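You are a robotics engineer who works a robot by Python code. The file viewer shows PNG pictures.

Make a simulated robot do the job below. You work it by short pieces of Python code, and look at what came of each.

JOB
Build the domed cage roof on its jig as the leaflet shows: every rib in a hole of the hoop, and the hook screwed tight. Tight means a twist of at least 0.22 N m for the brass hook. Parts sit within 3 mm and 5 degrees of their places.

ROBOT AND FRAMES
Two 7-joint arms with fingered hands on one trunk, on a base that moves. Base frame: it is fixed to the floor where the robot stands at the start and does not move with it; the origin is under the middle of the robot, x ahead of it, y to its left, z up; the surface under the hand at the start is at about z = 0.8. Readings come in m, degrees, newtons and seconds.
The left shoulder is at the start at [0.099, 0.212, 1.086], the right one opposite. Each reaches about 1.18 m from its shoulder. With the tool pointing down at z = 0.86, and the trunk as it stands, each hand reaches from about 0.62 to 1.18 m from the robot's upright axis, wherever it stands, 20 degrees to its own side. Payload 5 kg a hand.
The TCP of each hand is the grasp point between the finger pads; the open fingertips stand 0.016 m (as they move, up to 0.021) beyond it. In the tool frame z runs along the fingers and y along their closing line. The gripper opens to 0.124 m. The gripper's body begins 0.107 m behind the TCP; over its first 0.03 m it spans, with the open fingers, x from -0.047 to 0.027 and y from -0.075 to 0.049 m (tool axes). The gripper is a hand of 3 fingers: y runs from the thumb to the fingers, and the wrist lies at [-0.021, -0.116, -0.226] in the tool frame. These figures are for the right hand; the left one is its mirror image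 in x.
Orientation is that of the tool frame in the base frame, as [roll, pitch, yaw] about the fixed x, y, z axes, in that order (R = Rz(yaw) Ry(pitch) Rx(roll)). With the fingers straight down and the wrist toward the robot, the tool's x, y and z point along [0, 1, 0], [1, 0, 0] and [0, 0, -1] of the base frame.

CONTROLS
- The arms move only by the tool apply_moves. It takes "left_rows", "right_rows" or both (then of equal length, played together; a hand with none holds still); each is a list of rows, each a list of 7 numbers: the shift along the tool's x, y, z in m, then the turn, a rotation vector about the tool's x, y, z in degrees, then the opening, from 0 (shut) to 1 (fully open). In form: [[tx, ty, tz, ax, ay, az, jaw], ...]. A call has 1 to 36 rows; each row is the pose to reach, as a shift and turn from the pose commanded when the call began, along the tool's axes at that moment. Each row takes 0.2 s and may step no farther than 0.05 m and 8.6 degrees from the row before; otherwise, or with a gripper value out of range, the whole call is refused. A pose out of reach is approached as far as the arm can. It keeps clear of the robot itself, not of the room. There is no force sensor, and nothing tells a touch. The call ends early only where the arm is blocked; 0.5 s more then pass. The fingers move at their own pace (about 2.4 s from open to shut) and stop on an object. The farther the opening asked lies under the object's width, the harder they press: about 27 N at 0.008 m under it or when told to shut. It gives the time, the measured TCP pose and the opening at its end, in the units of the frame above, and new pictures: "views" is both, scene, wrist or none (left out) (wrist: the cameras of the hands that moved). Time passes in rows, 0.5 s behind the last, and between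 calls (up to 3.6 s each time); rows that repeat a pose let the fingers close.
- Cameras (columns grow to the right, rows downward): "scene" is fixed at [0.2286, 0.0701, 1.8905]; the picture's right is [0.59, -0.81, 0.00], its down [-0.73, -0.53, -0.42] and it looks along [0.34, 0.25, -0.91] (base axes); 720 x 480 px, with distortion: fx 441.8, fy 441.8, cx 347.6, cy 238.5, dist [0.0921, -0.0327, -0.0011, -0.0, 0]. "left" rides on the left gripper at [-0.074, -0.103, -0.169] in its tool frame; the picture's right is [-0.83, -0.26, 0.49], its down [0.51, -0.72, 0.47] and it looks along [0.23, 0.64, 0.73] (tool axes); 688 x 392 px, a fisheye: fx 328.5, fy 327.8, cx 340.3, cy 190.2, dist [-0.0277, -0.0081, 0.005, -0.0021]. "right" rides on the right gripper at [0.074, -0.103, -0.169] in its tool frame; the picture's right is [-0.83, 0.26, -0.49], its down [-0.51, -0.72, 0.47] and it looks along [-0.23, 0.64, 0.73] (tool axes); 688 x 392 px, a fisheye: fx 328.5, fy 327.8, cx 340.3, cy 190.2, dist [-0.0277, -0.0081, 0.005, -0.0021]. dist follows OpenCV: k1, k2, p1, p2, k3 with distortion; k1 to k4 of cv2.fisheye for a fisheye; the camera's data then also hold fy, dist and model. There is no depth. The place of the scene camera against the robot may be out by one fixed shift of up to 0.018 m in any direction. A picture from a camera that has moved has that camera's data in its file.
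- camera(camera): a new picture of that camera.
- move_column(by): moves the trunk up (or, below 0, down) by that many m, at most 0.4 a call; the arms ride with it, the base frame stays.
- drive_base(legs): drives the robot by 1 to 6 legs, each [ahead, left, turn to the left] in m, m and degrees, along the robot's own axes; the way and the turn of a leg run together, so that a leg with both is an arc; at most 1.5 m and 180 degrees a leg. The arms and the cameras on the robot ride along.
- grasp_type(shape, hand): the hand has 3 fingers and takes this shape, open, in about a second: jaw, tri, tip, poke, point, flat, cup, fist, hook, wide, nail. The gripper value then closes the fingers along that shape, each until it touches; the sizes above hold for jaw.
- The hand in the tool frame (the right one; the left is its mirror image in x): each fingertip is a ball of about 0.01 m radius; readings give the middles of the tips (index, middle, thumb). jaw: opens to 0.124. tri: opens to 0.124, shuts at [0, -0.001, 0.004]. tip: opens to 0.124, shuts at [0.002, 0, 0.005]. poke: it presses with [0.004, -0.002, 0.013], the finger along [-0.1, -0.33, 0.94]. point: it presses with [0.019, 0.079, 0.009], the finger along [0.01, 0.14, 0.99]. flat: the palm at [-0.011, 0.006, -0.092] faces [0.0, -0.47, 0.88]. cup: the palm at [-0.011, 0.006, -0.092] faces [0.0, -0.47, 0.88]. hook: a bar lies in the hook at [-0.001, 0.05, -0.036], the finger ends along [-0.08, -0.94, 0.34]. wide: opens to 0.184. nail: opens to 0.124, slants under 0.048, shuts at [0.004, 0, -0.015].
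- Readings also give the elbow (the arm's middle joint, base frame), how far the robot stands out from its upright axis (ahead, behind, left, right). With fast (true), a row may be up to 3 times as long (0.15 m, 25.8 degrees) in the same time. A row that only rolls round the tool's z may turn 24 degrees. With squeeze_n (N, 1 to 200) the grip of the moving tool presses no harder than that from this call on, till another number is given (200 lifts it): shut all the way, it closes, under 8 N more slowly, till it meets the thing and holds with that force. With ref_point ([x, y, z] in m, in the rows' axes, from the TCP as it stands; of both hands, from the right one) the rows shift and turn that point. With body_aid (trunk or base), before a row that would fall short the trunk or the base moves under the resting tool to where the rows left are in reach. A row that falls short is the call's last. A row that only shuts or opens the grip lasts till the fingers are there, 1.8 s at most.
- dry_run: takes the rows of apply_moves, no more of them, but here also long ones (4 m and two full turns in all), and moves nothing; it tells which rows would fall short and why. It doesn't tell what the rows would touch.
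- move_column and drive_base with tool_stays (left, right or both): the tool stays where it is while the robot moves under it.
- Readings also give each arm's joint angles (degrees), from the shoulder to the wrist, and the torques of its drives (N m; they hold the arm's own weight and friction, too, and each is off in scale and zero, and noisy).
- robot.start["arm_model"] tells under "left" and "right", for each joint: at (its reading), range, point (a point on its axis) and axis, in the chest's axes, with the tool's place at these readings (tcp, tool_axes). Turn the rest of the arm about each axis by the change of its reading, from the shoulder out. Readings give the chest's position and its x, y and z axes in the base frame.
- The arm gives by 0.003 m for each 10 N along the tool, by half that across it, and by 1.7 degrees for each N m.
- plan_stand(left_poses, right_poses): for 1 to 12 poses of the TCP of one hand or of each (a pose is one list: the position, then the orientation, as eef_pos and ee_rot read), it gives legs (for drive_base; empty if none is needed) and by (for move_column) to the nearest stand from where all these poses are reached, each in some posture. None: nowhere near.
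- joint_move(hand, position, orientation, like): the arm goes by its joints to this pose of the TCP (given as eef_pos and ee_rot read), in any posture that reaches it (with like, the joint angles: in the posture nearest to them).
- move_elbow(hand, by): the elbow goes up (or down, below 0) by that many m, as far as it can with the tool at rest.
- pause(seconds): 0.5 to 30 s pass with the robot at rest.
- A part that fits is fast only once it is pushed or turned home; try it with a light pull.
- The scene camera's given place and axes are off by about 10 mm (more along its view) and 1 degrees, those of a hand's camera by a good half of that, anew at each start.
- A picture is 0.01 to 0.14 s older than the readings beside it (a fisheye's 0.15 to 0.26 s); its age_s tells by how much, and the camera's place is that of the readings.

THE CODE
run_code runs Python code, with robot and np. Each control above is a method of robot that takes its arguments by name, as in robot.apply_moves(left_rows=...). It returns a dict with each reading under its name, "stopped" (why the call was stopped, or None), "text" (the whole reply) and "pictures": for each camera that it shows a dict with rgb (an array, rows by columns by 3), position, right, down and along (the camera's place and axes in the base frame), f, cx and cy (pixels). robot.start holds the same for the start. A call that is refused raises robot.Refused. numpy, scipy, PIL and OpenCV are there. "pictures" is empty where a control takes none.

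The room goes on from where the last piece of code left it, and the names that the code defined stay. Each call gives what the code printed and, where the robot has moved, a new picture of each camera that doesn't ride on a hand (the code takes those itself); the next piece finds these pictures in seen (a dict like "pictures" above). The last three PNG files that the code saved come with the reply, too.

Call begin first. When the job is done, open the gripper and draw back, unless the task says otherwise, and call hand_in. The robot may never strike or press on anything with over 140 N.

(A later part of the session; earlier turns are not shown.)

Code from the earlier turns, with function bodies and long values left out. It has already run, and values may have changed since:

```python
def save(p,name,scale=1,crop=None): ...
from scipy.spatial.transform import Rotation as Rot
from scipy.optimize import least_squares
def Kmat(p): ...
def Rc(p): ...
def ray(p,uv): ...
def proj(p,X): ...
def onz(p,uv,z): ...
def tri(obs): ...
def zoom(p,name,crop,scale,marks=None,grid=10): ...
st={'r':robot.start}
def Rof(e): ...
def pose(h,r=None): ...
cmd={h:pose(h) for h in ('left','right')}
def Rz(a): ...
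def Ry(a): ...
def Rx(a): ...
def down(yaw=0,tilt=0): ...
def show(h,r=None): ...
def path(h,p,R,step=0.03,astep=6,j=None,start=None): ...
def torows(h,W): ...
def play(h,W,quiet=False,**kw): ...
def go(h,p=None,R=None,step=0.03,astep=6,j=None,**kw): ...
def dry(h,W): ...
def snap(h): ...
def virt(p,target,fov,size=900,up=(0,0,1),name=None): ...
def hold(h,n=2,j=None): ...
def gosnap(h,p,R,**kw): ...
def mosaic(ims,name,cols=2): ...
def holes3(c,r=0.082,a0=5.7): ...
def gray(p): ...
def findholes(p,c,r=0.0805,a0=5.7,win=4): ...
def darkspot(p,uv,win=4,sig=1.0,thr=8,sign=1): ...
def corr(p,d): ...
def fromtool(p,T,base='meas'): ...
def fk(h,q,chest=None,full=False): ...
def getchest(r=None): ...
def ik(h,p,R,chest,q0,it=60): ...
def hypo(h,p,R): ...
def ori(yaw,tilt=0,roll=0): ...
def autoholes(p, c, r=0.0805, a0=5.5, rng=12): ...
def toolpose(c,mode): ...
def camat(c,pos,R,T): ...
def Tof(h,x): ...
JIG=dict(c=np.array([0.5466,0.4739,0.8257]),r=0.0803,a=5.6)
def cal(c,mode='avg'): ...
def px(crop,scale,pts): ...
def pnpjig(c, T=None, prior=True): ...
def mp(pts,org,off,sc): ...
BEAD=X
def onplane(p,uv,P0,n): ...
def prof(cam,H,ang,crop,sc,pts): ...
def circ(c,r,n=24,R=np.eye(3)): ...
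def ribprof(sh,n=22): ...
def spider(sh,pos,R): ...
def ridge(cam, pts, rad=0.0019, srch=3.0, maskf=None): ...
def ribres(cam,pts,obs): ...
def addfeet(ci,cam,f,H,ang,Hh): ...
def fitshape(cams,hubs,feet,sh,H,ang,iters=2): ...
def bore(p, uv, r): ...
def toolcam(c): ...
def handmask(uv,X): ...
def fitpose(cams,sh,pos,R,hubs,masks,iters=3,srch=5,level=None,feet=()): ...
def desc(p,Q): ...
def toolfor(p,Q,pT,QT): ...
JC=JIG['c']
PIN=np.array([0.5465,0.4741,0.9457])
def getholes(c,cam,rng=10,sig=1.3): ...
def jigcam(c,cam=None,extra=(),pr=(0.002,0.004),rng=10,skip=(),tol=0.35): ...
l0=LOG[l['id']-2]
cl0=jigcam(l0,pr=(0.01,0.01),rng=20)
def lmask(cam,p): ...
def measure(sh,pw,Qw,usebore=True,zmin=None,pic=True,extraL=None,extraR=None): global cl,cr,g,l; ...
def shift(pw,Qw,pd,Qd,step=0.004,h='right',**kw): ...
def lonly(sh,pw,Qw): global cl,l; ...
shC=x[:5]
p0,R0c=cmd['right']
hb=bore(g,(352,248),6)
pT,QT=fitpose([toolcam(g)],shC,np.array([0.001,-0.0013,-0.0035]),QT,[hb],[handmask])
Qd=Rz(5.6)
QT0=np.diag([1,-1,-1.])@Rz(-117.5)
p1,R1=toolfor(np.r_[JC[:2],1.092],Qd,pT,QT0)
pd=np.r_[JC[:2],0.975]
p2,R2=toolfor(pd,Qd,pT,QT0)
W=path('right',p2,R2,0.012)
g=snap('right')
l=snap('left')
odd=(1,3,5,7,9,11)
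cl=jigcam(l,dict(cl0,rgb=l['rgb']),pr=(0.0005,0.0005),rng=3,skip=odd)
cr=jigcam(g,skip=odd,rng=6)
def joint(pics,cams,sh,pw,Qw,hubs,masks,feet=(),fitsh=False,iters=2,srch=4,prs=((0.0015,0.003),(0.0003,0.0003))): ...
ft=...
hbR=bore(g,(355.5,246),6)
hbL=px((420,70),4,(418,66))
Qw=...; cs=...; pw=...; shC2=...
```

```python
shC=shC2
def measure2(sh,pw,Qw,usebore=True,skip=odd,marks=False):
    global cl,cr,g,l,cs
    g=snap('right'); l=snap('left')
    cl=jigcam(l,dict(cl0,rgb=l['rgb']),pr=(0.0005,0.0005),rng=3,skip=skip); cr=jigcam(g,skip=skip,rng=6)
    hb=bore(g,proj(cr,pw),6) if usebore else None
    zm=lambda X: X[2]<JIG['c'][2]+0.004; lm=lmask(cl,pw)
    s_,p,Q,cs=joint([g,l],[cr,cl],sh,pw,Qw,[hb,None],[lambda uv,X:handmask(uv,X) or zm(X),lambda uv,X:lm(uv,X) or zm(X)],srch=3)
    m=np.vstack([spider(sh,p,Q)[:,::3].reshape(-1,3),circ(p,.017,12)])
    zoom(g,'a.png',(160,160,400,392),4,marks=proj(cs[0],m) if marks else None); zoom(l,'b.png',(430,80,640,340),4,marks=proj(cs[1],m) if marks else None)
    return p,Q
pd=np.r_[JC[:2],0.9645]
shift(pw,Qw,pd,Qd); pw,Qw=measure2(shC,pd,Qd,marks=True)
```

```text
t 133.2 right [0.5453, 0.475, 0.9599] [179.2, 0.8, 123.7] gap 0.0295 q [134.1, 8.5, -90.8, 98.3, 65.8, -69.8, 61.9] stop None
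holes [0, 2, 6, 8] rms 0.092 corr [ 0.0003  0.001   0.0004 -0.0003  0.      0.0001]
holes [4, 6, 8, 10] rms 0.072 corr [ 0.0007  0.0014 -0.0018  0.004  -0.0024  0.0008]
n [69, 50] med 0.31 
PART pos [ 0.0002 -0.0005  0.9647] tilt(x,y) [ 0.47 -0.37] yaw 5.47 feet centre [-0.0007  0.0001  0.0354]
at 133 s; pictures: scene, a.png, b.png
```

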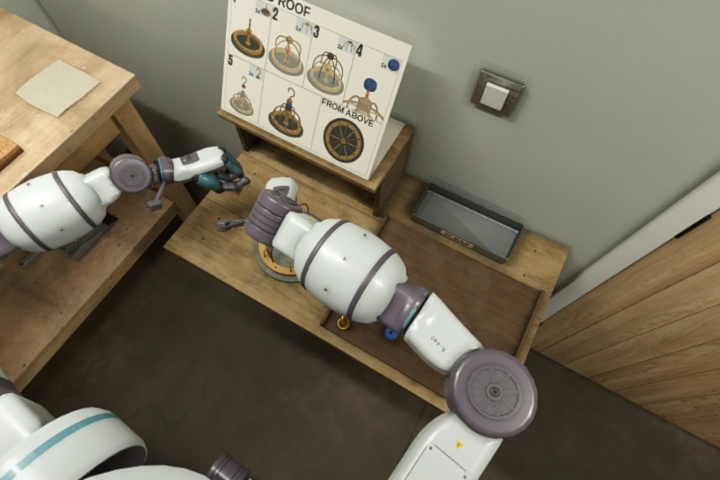

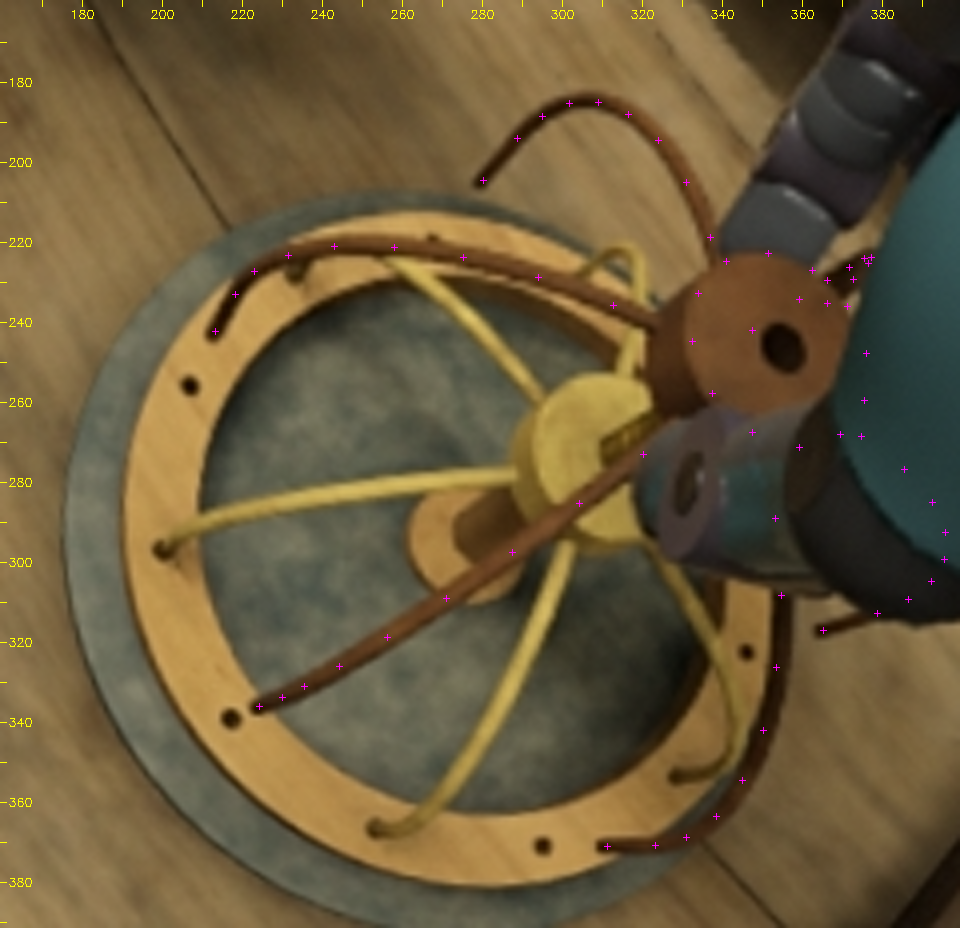

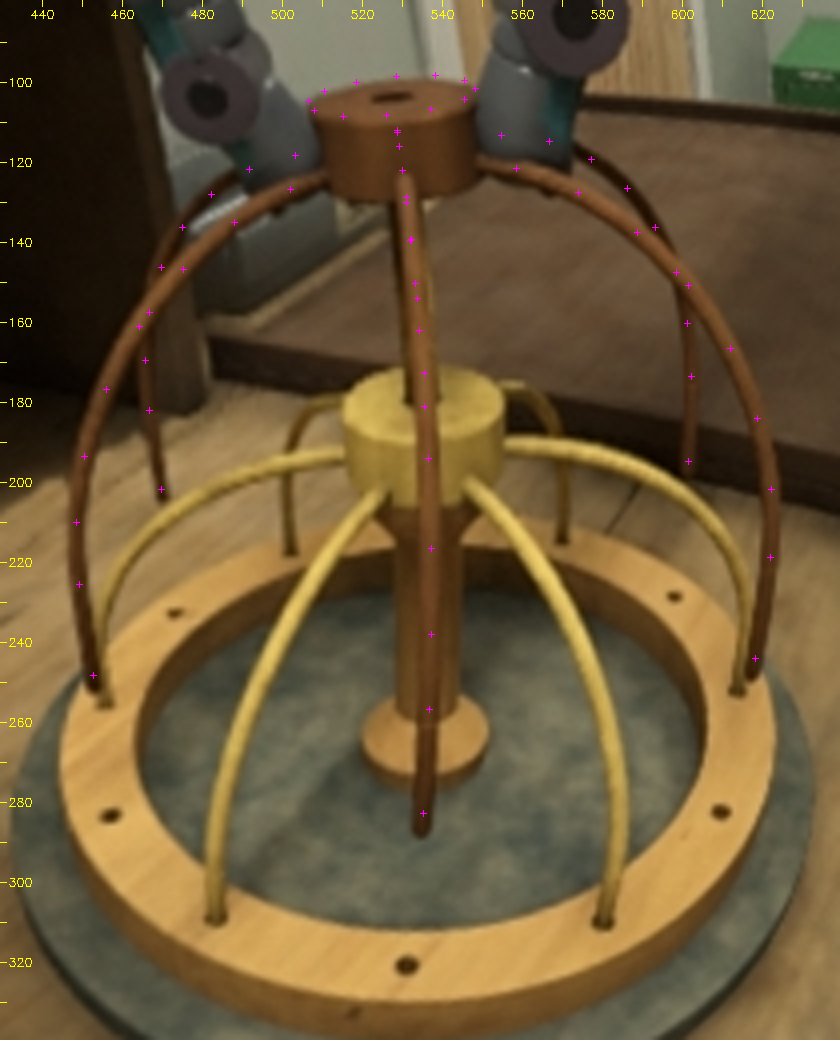

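```python
pd=np.r_[JC[:2]+[0.0,-0.0002],0.9555]
shift(pw,Qw,pd,Qw,step=0.0015); pw,Qw=measure2(shC,pd,Qw)
```

```text
t 135.1 right [0.5442, 0.4769, 0.9495] [179.2, 0.8, 123.7] gap 0.0294 q [133.5, 8.4, -91.1, 98.4, 64.9, -69.6, 62.2] stop None
holes [0, 2, 6, 8] rms 0.113 corr [ 0.0005  0.0009  0.0006 -0.0003  0.      0.    ]
holes [2, 4, 8, 10] rms 0.125 corr [ 0.0004 -0.0004 -0.0016 -0.0003  0.0022 -0.0029]
n [64, 62] med 0.39 
PART pos [-0.0001  0.0008  0.9558] tilt(x,y) [-0.12  0.53] yaw 5.81 feet centre [ 0.0001 -0.0001  0.0265]
at 135 s; pictures: scene, a.png, b.png
```

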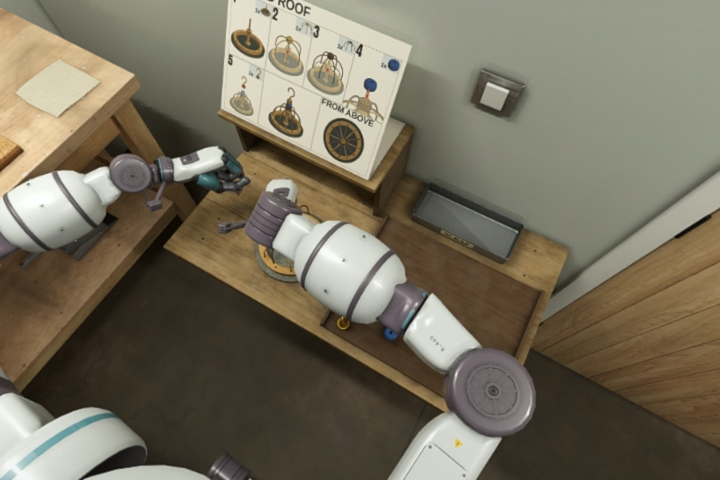

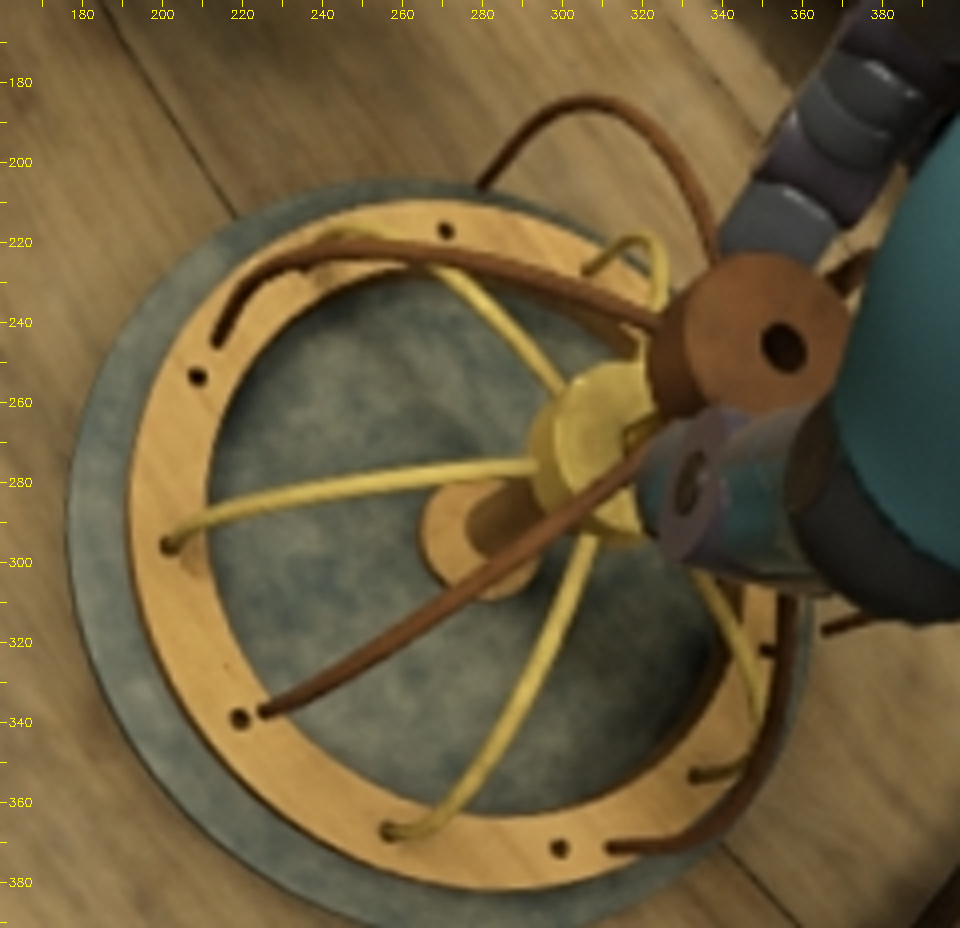

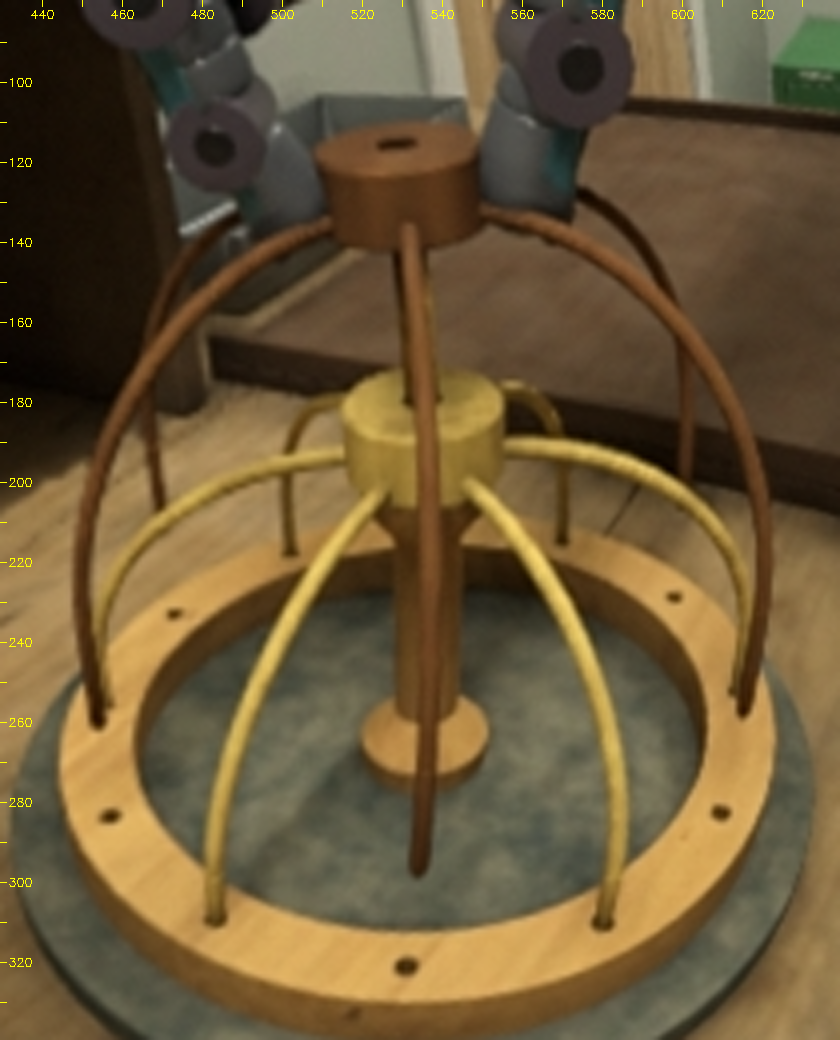

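```python
pd=np.r_[JC[:2]+[0.0,0.0003],0.9335]
Qh=Rot.from_rotvec(0.6*Rot.from_matrix(Qw@Rz(-5.81)).as_rotvec()).as_matrix()@Rz(5.7)
shift(pw,Qw,pd,Qh,step=0.0025); pw,Qw=measure2(shC,pd,Qh,usebore=False)
```

```text
t 137.4 right [0.5449, 0.4748, 0.9276] [178.7, 0.9, 123.8] gap 0.0291 q [131.1, 8.6, -92.6, 99.0, 61.8, -68.2, 63.6] stop None
holes [0, 2, 6] rms 0.089 corr [ 0.0002  0.0012  0.0003 -0.0002  0.0002  0.0002]
holes [2, 4, 6, 8] rms 0.097 corr [ 0.0059  0.0034  0.0002  0.0076 -0.0172  0.0089]
n [58, 63] med 0.44 
PART pos [ 0.0015 -0.0019  0.9319] tilt(x,y) [ 0.33 -0.57] yaw 6.03 feet centre [ 0.0009 -0.0009  0.0026]
at 137 s; pictures: scene, a.png, b.png
```

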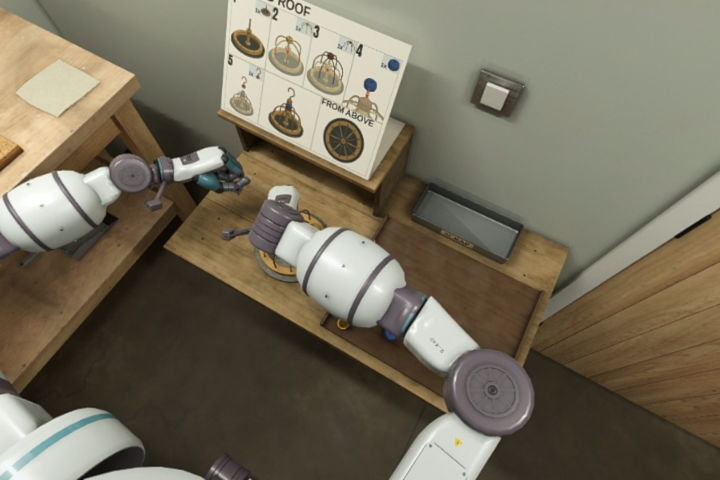

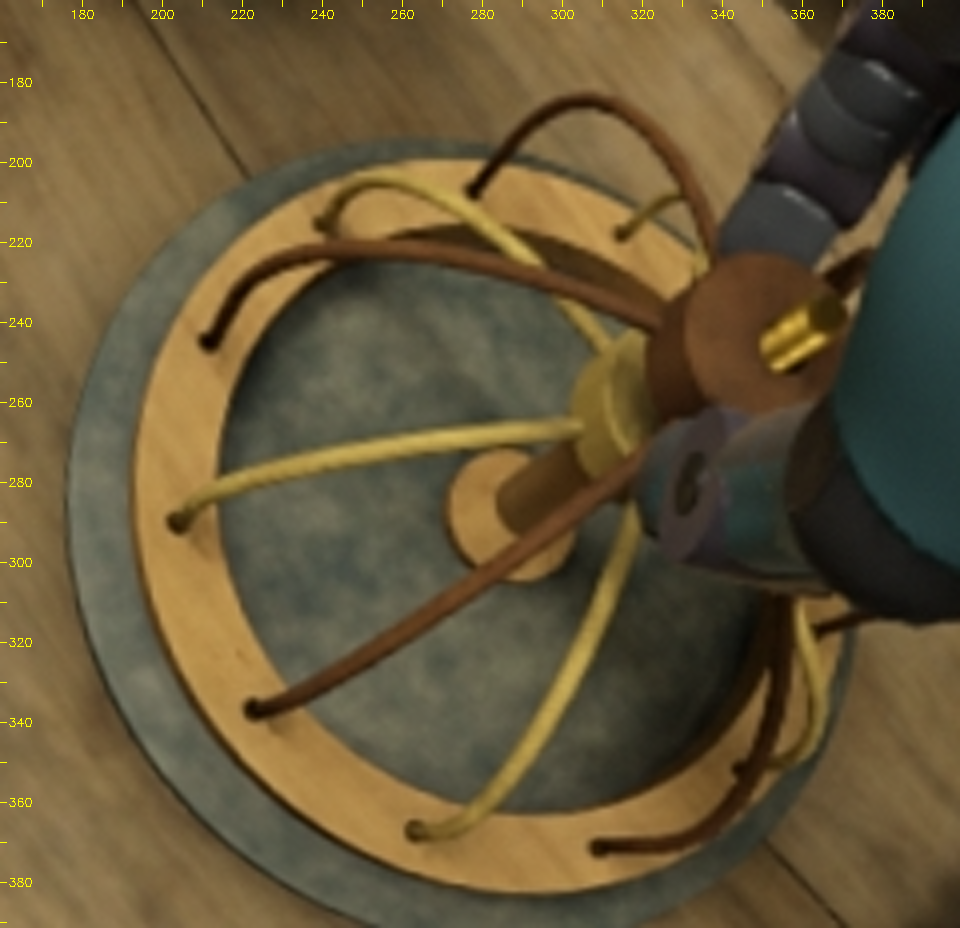

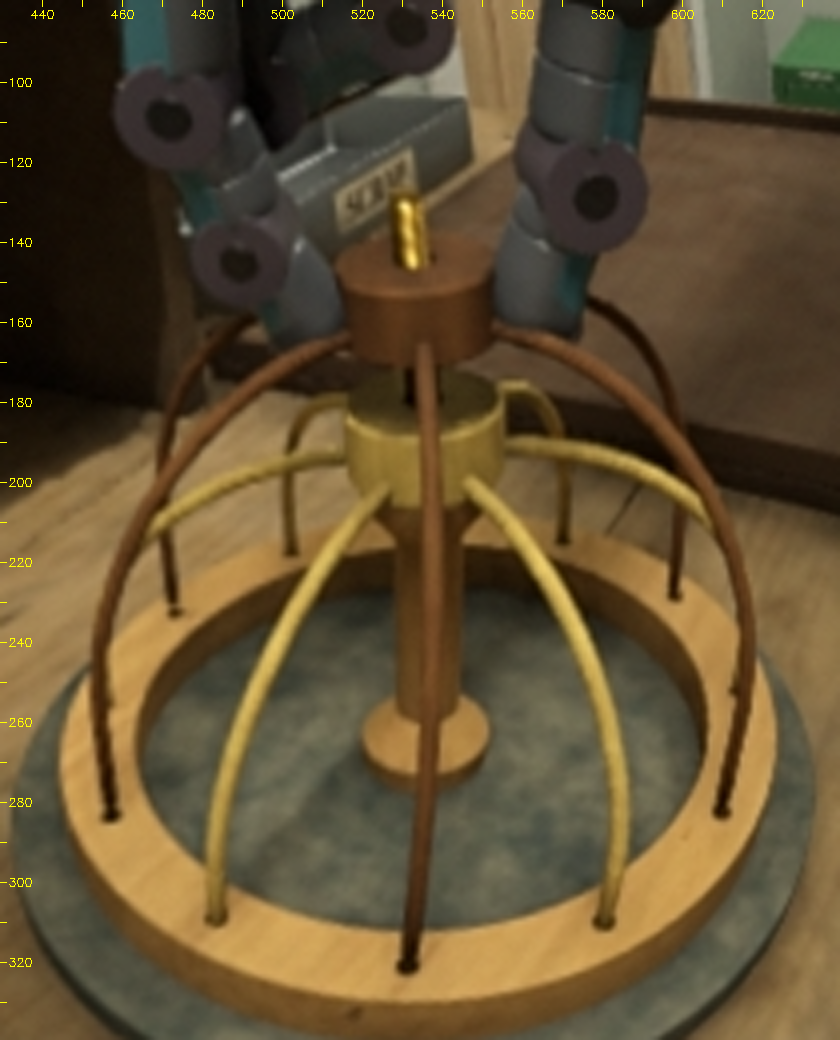

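```python
def rel(d,step=0.001,h='right',n=2,**kw):
    W=path(h,cmd[h][0]+np.array(d),cmd[h][1],step); return play(h,W+[W[-1]]*n,**kw)
def look(marks=None):
    global g,l
    g=snap('right'); l=snap('left')
    zoom(g,'a.png',(160,160,400,392),4); zoom(l,'b.png',(430,80,640,340),4,marks=None if marks is None else proj(cl,marks))
cl=jigcam(l0,cl0,pr=(0.001,0.001)); cl=corr(cl,np.array([0.0004,0.0009,0.0004,-0.0003,0,0.0001]))
rel([0,0,-0.008]); print(st['r']['right_joint torques']); look()
```

```text
holes [0, 1, 2, 3, 5, 6, 7, 8, 9, 11] rms 0.103 corr [ 0. -0. -0. -0. -0.  0.]
t 139.5 right [0.545, 0.4752, 0.9195] [178.7, 0.9, 123.8] gap 0.0291 q [130.6, 8.6, -92.9, 99.1, 61.2, -68.1, 63.8] stop None
[39.14, 1.11, 20.31, -1.72, -1.09, 0.67, 0.4]
at 140 s; pictures: scene, a.png, b.png
```

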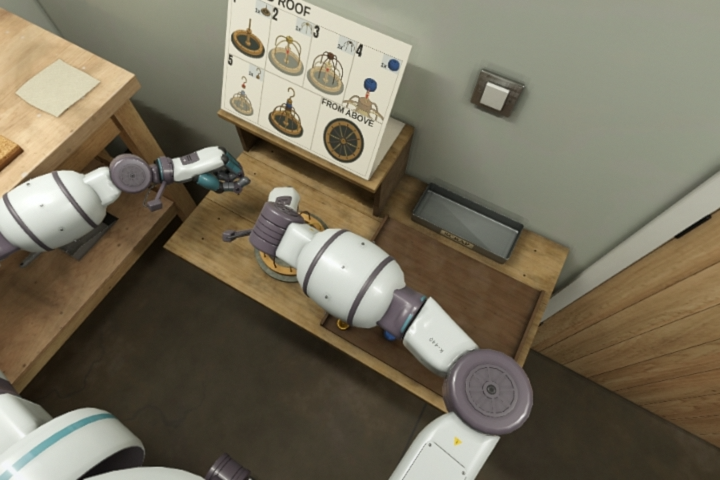

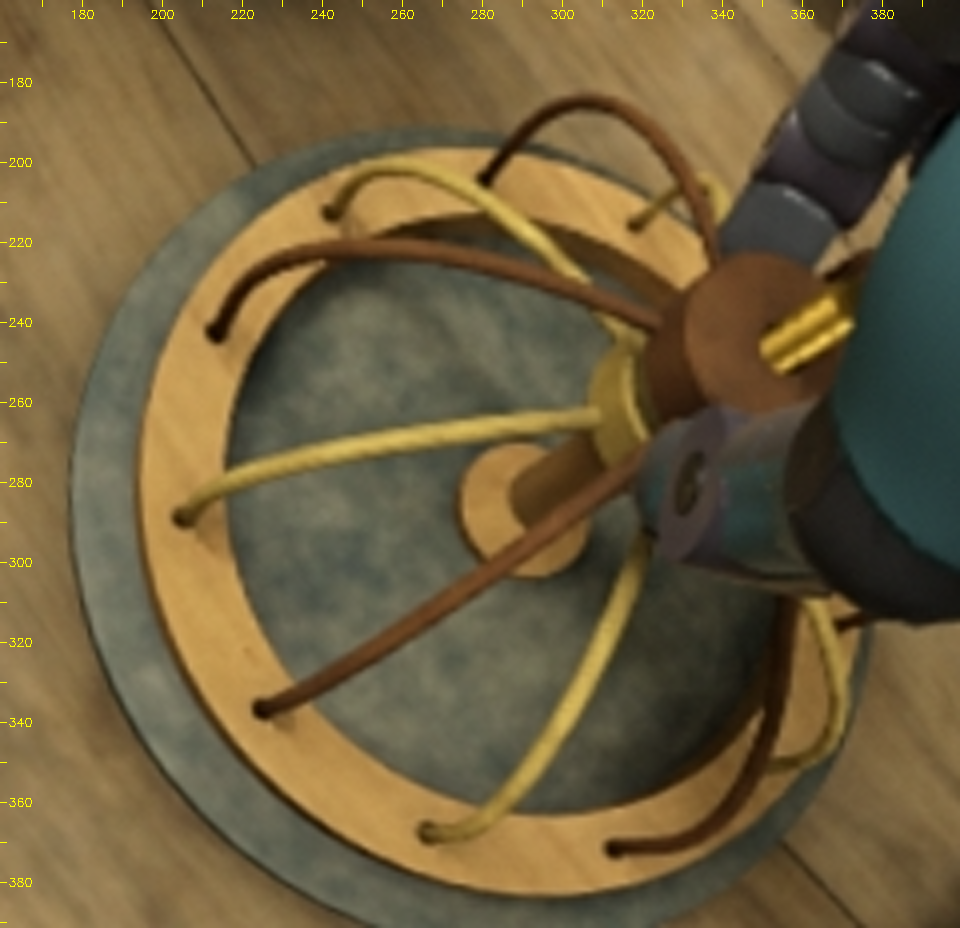

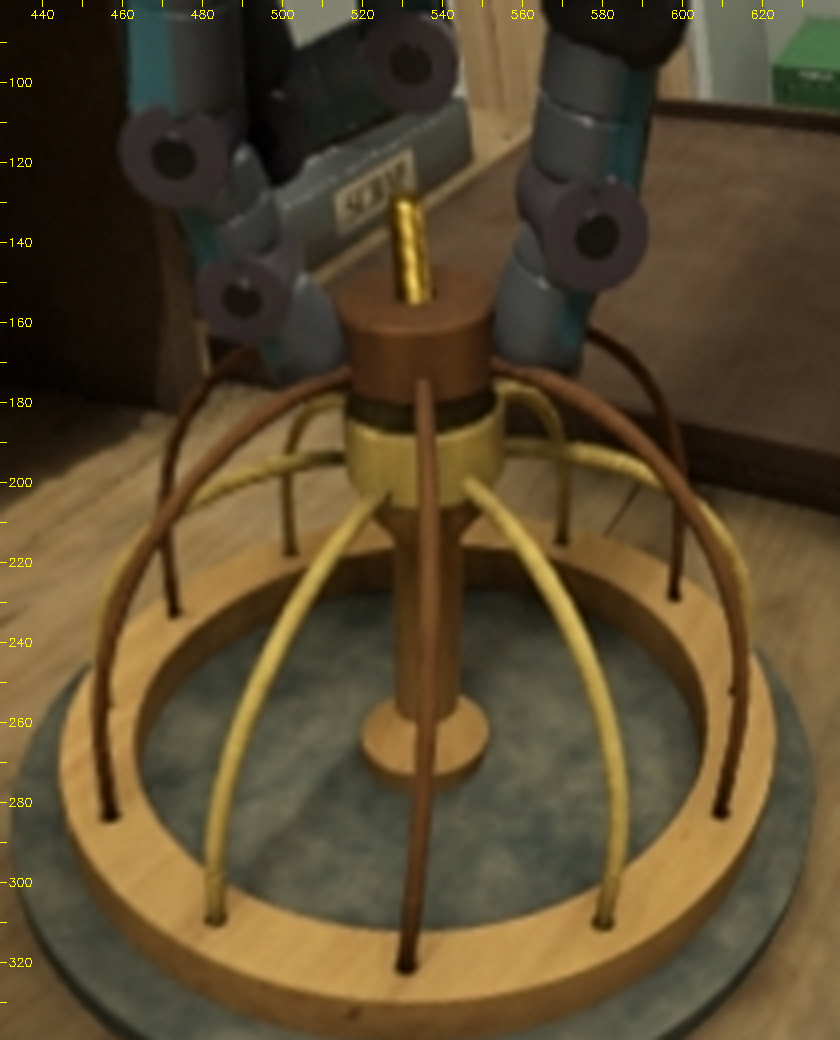

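```python
rel([0,0,-0.008]); print(st['r']['right_joint torques']); l_a=snap('left')
rel([0,0,-0.003]); print(st['r']['right_joint torques']); look()
mosaic([zoom(c,None,(495,120,575,220),6) for c in(l_a,l)],'c.png')
```

```text
t 141.6 right [0.5446, 0.4753, 0.9132] [178.7, 0.7, 123.9] gap 0.0291 q [130.0, 8.7, -93.1, 99.1, 60.5, -67.8, 63.9] stop None
[37.1, 0.94, 17.9, -2.13, -0.71, 0.3, 0.22]
t 142.7 right [0.5445, 0.4753, 0.913] [178.6, 0.7, 123.9] gap 0.0294 q [129.9, 8.7, -93.1, 99.1, 60.4, -67.8, 63.9] stop None
[35.38, 0.34, 15.13, -2.64, -0.39, 0.24, 0.26]
at 143 s; pictures: scene, a.png, b.png, c.png
```

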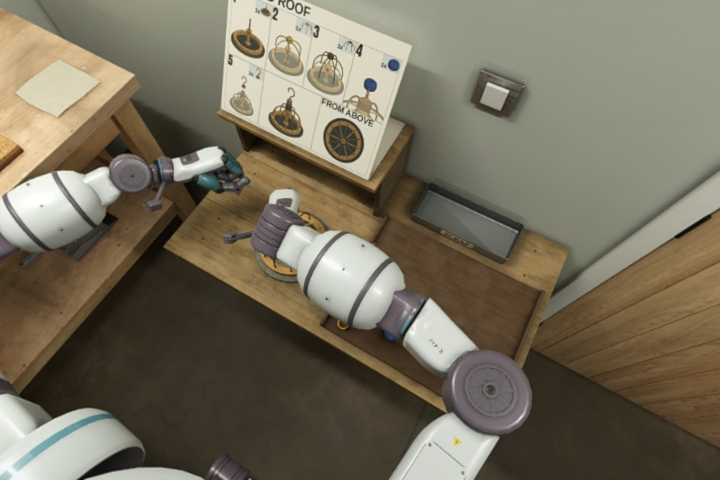

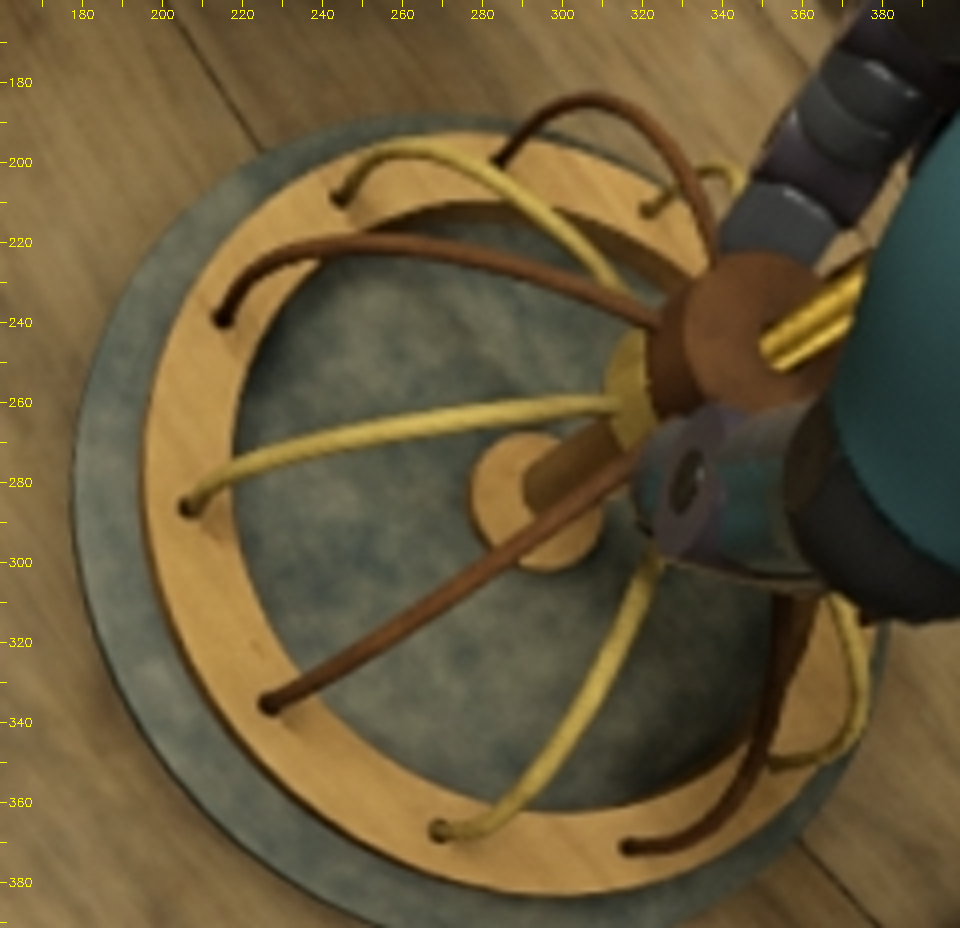

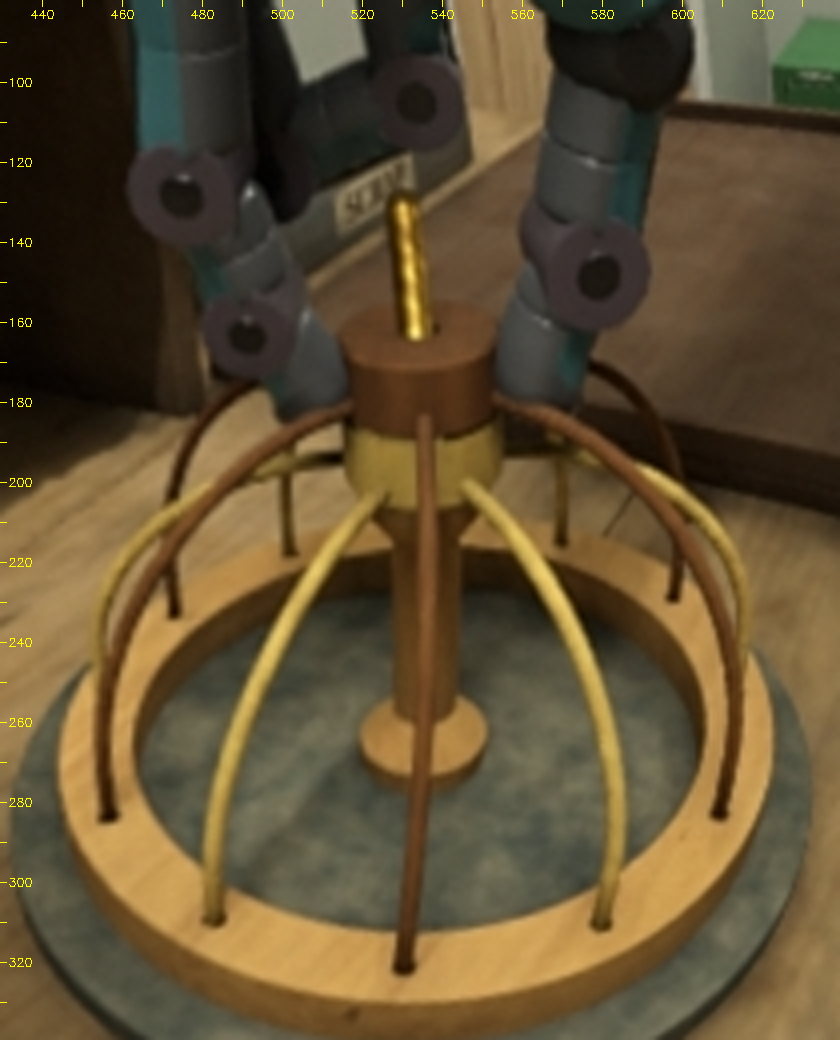

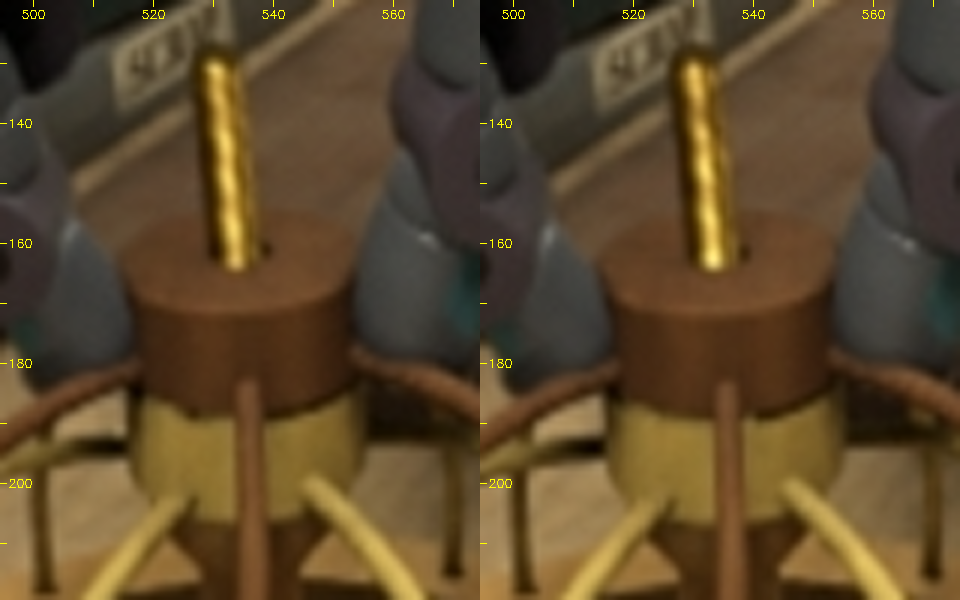

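```python
rel([0,0,0.0042],step=0.002,n=1,quiet=True)
play('right',hold('right',4,0.48),quiet=True)
rel([0,0,0.09],step=0.012)
l_sp=snap('left'); zoom(l_sp,'b.png',(430,100,640,340),4)
go('right',[0.498,0.134,1.0],ori(60),quiet=True)
g=gosnap('right',[0.498,0.134,0.87],ori(60),step=0.02)
zoom(g,'a.png',(260,190,400,320),6,marks=proj(cal(g),np.vstack([BEAD,circ(BEAD,0.0125,12)])));
```

```text
t 148.2 right [0.5441, 0.4745, 1.0035] [178.7, 0.6, 123.8] gap 0.0598 q [134.3, 8.5, -86.9, 97.5, 67.1, -72.7, 59.7] stop None
t 153.1 right [0.4978, 0.133, 0.8701] [179.9, 0.0, 149.9] gap 0.0597 q [114.0, 52.7, -80.0, 121.0, 79.7, -57.8, 9.2] stop None
at 153 s; pictures: scene, b.png, a.png
```

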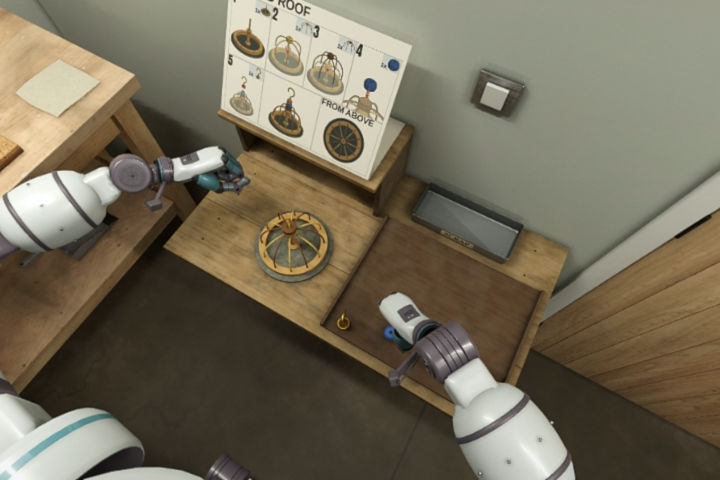

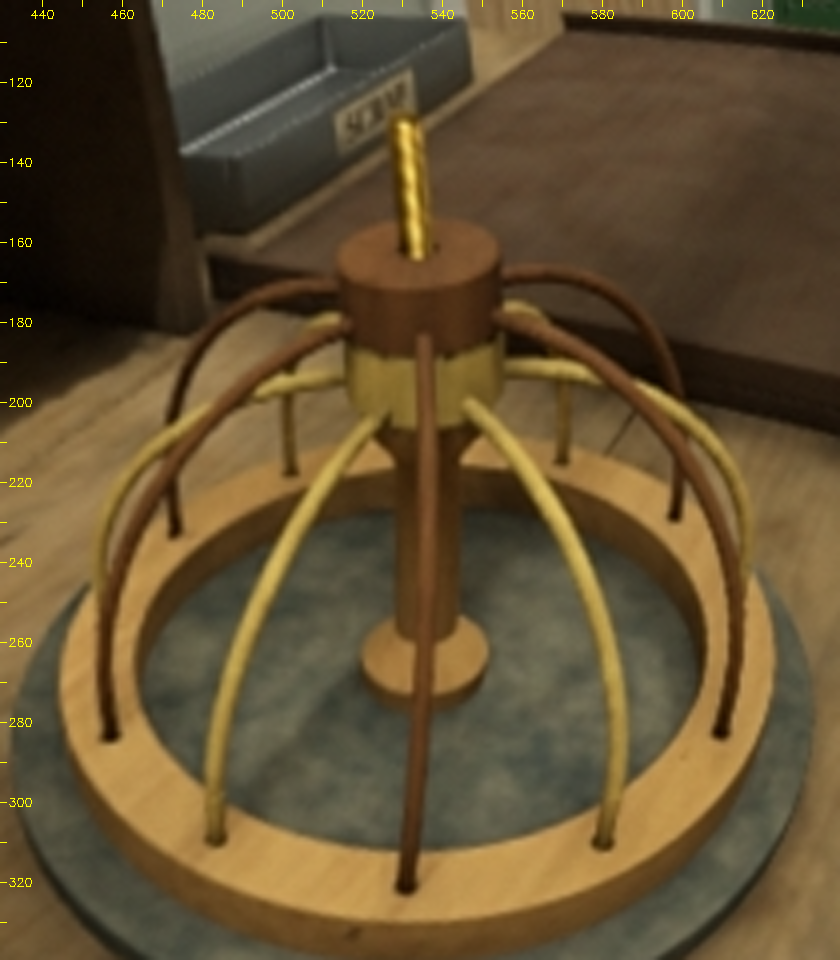

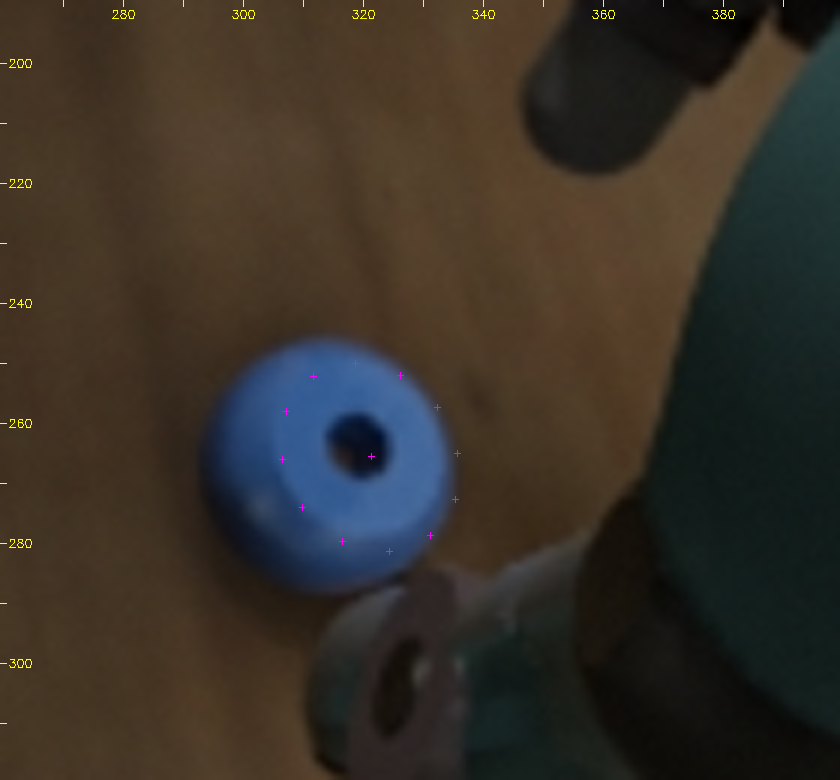

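```python
tc=toolcam(g); ub=px((260,190),6,(359,445))
b1=onz(tc,ub,0.870-0.830); print(b1)
p0,R0c=cmd['right']; goal=np.array([0.001,-0.001,-0.005])
g=gosnap('right',p0+R0c@(b1-goal),R0c,step=0.006)
zoom(g,'a.png',(290,180,410,310),6,marks=proj(tc,np.vstack([goal,circ(goal,0.0125,12)])));
```

```text
[0.0032 0.0013 0.04  ]
t 155.2 right [0.4967, 0.1376, 0.8254] [179.9, 0.0, 149.9] gap 0.0597 q [110.1, 52.3, -81.3, 120.7, 75.2, -55.3, 9.5] stop None
at 155 s; pictures: scene, a.png
```

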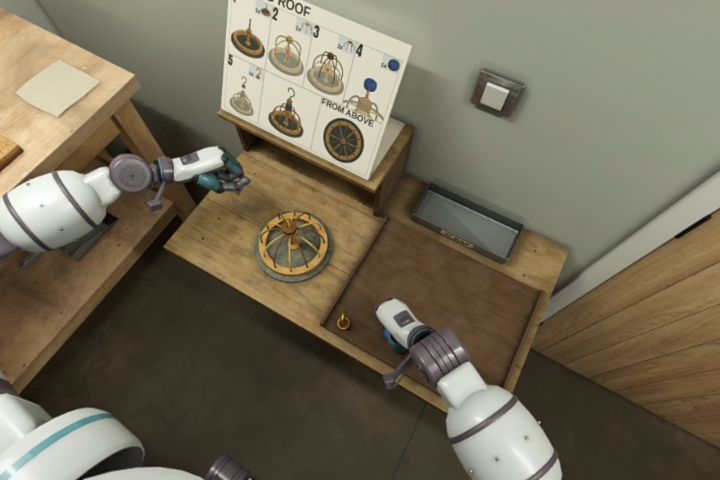

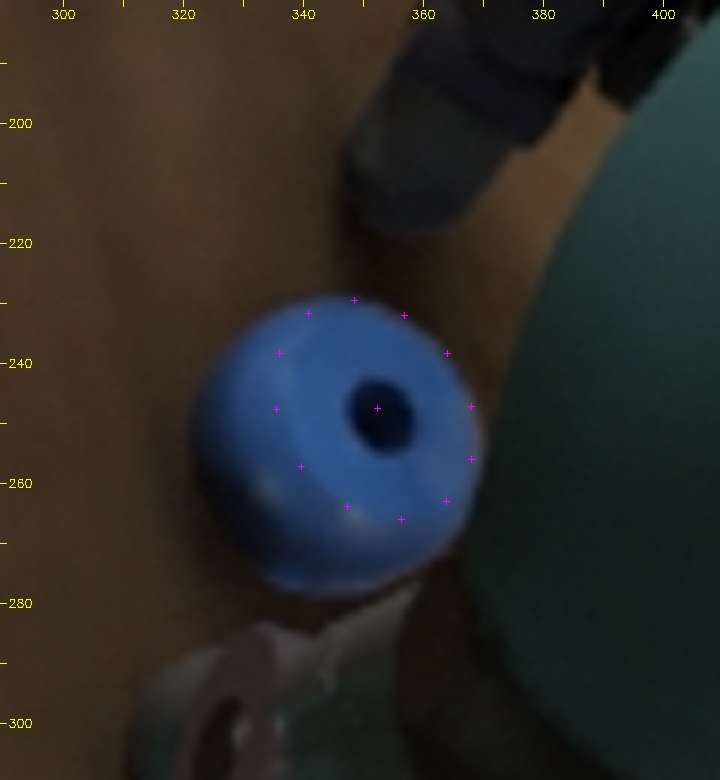

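```python
p0,R0c=cmd['right']
go('right',p0+R0c@[-0.0007,-0.0004,0.0],quiet=True)
play('right',hold('right',3,0.32),quiet=True,squeeze_n=15)
play('right',hold('right',6,0.0)); print(st['r']['right_fingertips'])
ga=snap('right')
g=gosnap('right',cmd['right'][0]+[0,0,0.04],cmd['right'][1],step=0.008)
mosaic([zoom(c,None,(290,180,410,310),6,marks=proj(tc,np.vstack([goal,circ(goal,0.0125,12)]))) for c in(ga,g)],'a.png')
```

```text
t 159.2 right [0.4965, 0.1371, 0.8252] [179.9, 0.0, 149.9] gap 0.0267 q [110.1, 52.3, -81.3, 120.7, 75.2, -55.3, 9.5] stop None
[[0.0015, 0.022, 0.0052], [-0.0127, -0.0032, -0.0702], [0.0007, -0.023, 0.0033]]
t 160.7 right [0.4986, 0.1361, 0.8643] [179.9, 0.0, 149.9] gap 0.0267 q [113.5, 52.4, -80.1, 121.1, 78.8, -57.7, 9.6] stop None
at 161 s; pictures: scene, a.png
```

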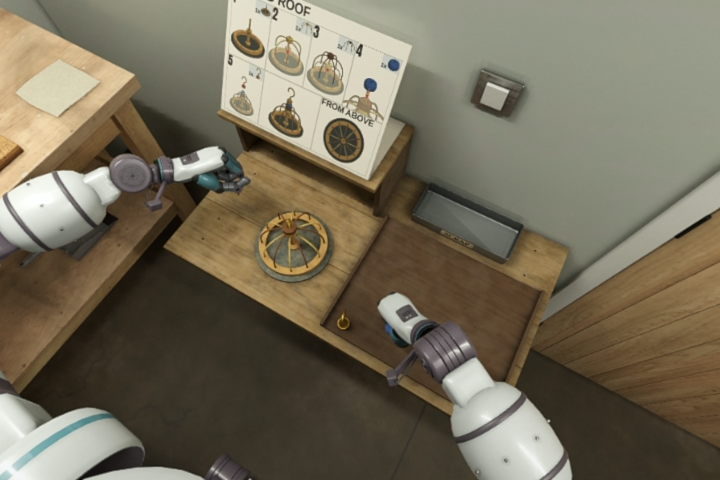

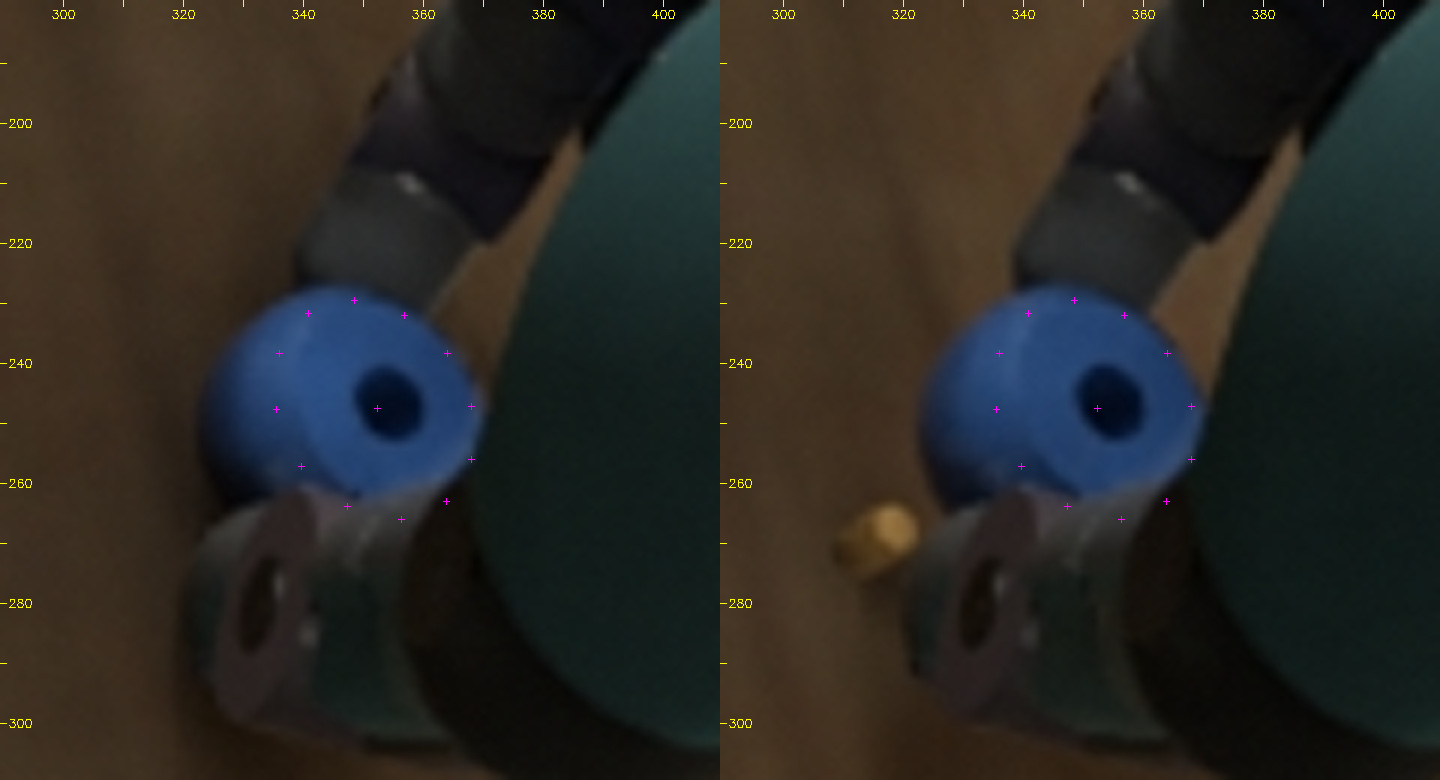

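```python
ub=bore(g,(354,246.5),6); bT=onz(tc,ub,-0.005); print(ub,bT)
go('right',[0.498,0.136,1.0],None,step=0.025,quiet=True)
Rb=ori(50)
go('right',np.r_[JC[:2],1.01]-Rb@bT,Rb,quiet=True)
g=gosnap('right',np.r_[JC[:2],0.974]-Rb@bT,Rb,step=0.008); l=snap('left')
cl=corr(cl0,np.array([0.0004,0.0009,0.0004,-0.0003,0,0.0001])); cl['rgb']=l['rgb']
ax=np.array([np.r_[PIN[:2],z] for z in(0.9166,0.9457,0.954,0.974)])
zoom(g,'a.png',(280,200,400,320),7,marks=proj(cal(g),ax)); zoom(l,'b.png',(480,70,580,190),8,marks=proj(cl,ax));
```

```text
[354.6617 246.657 ] [-0.0004  0.0004 -0.005 ]
t 167.0 right [0.5446, 0.4723, 0.9685] [-180.0, 0.0, 140.1] gap 0.0261 q [127.5, 10.5, -82.9, 96.1, 70.8, -67.4, 39.1] stop None
at 167 s; pictures: scene, a.png, b.png
```

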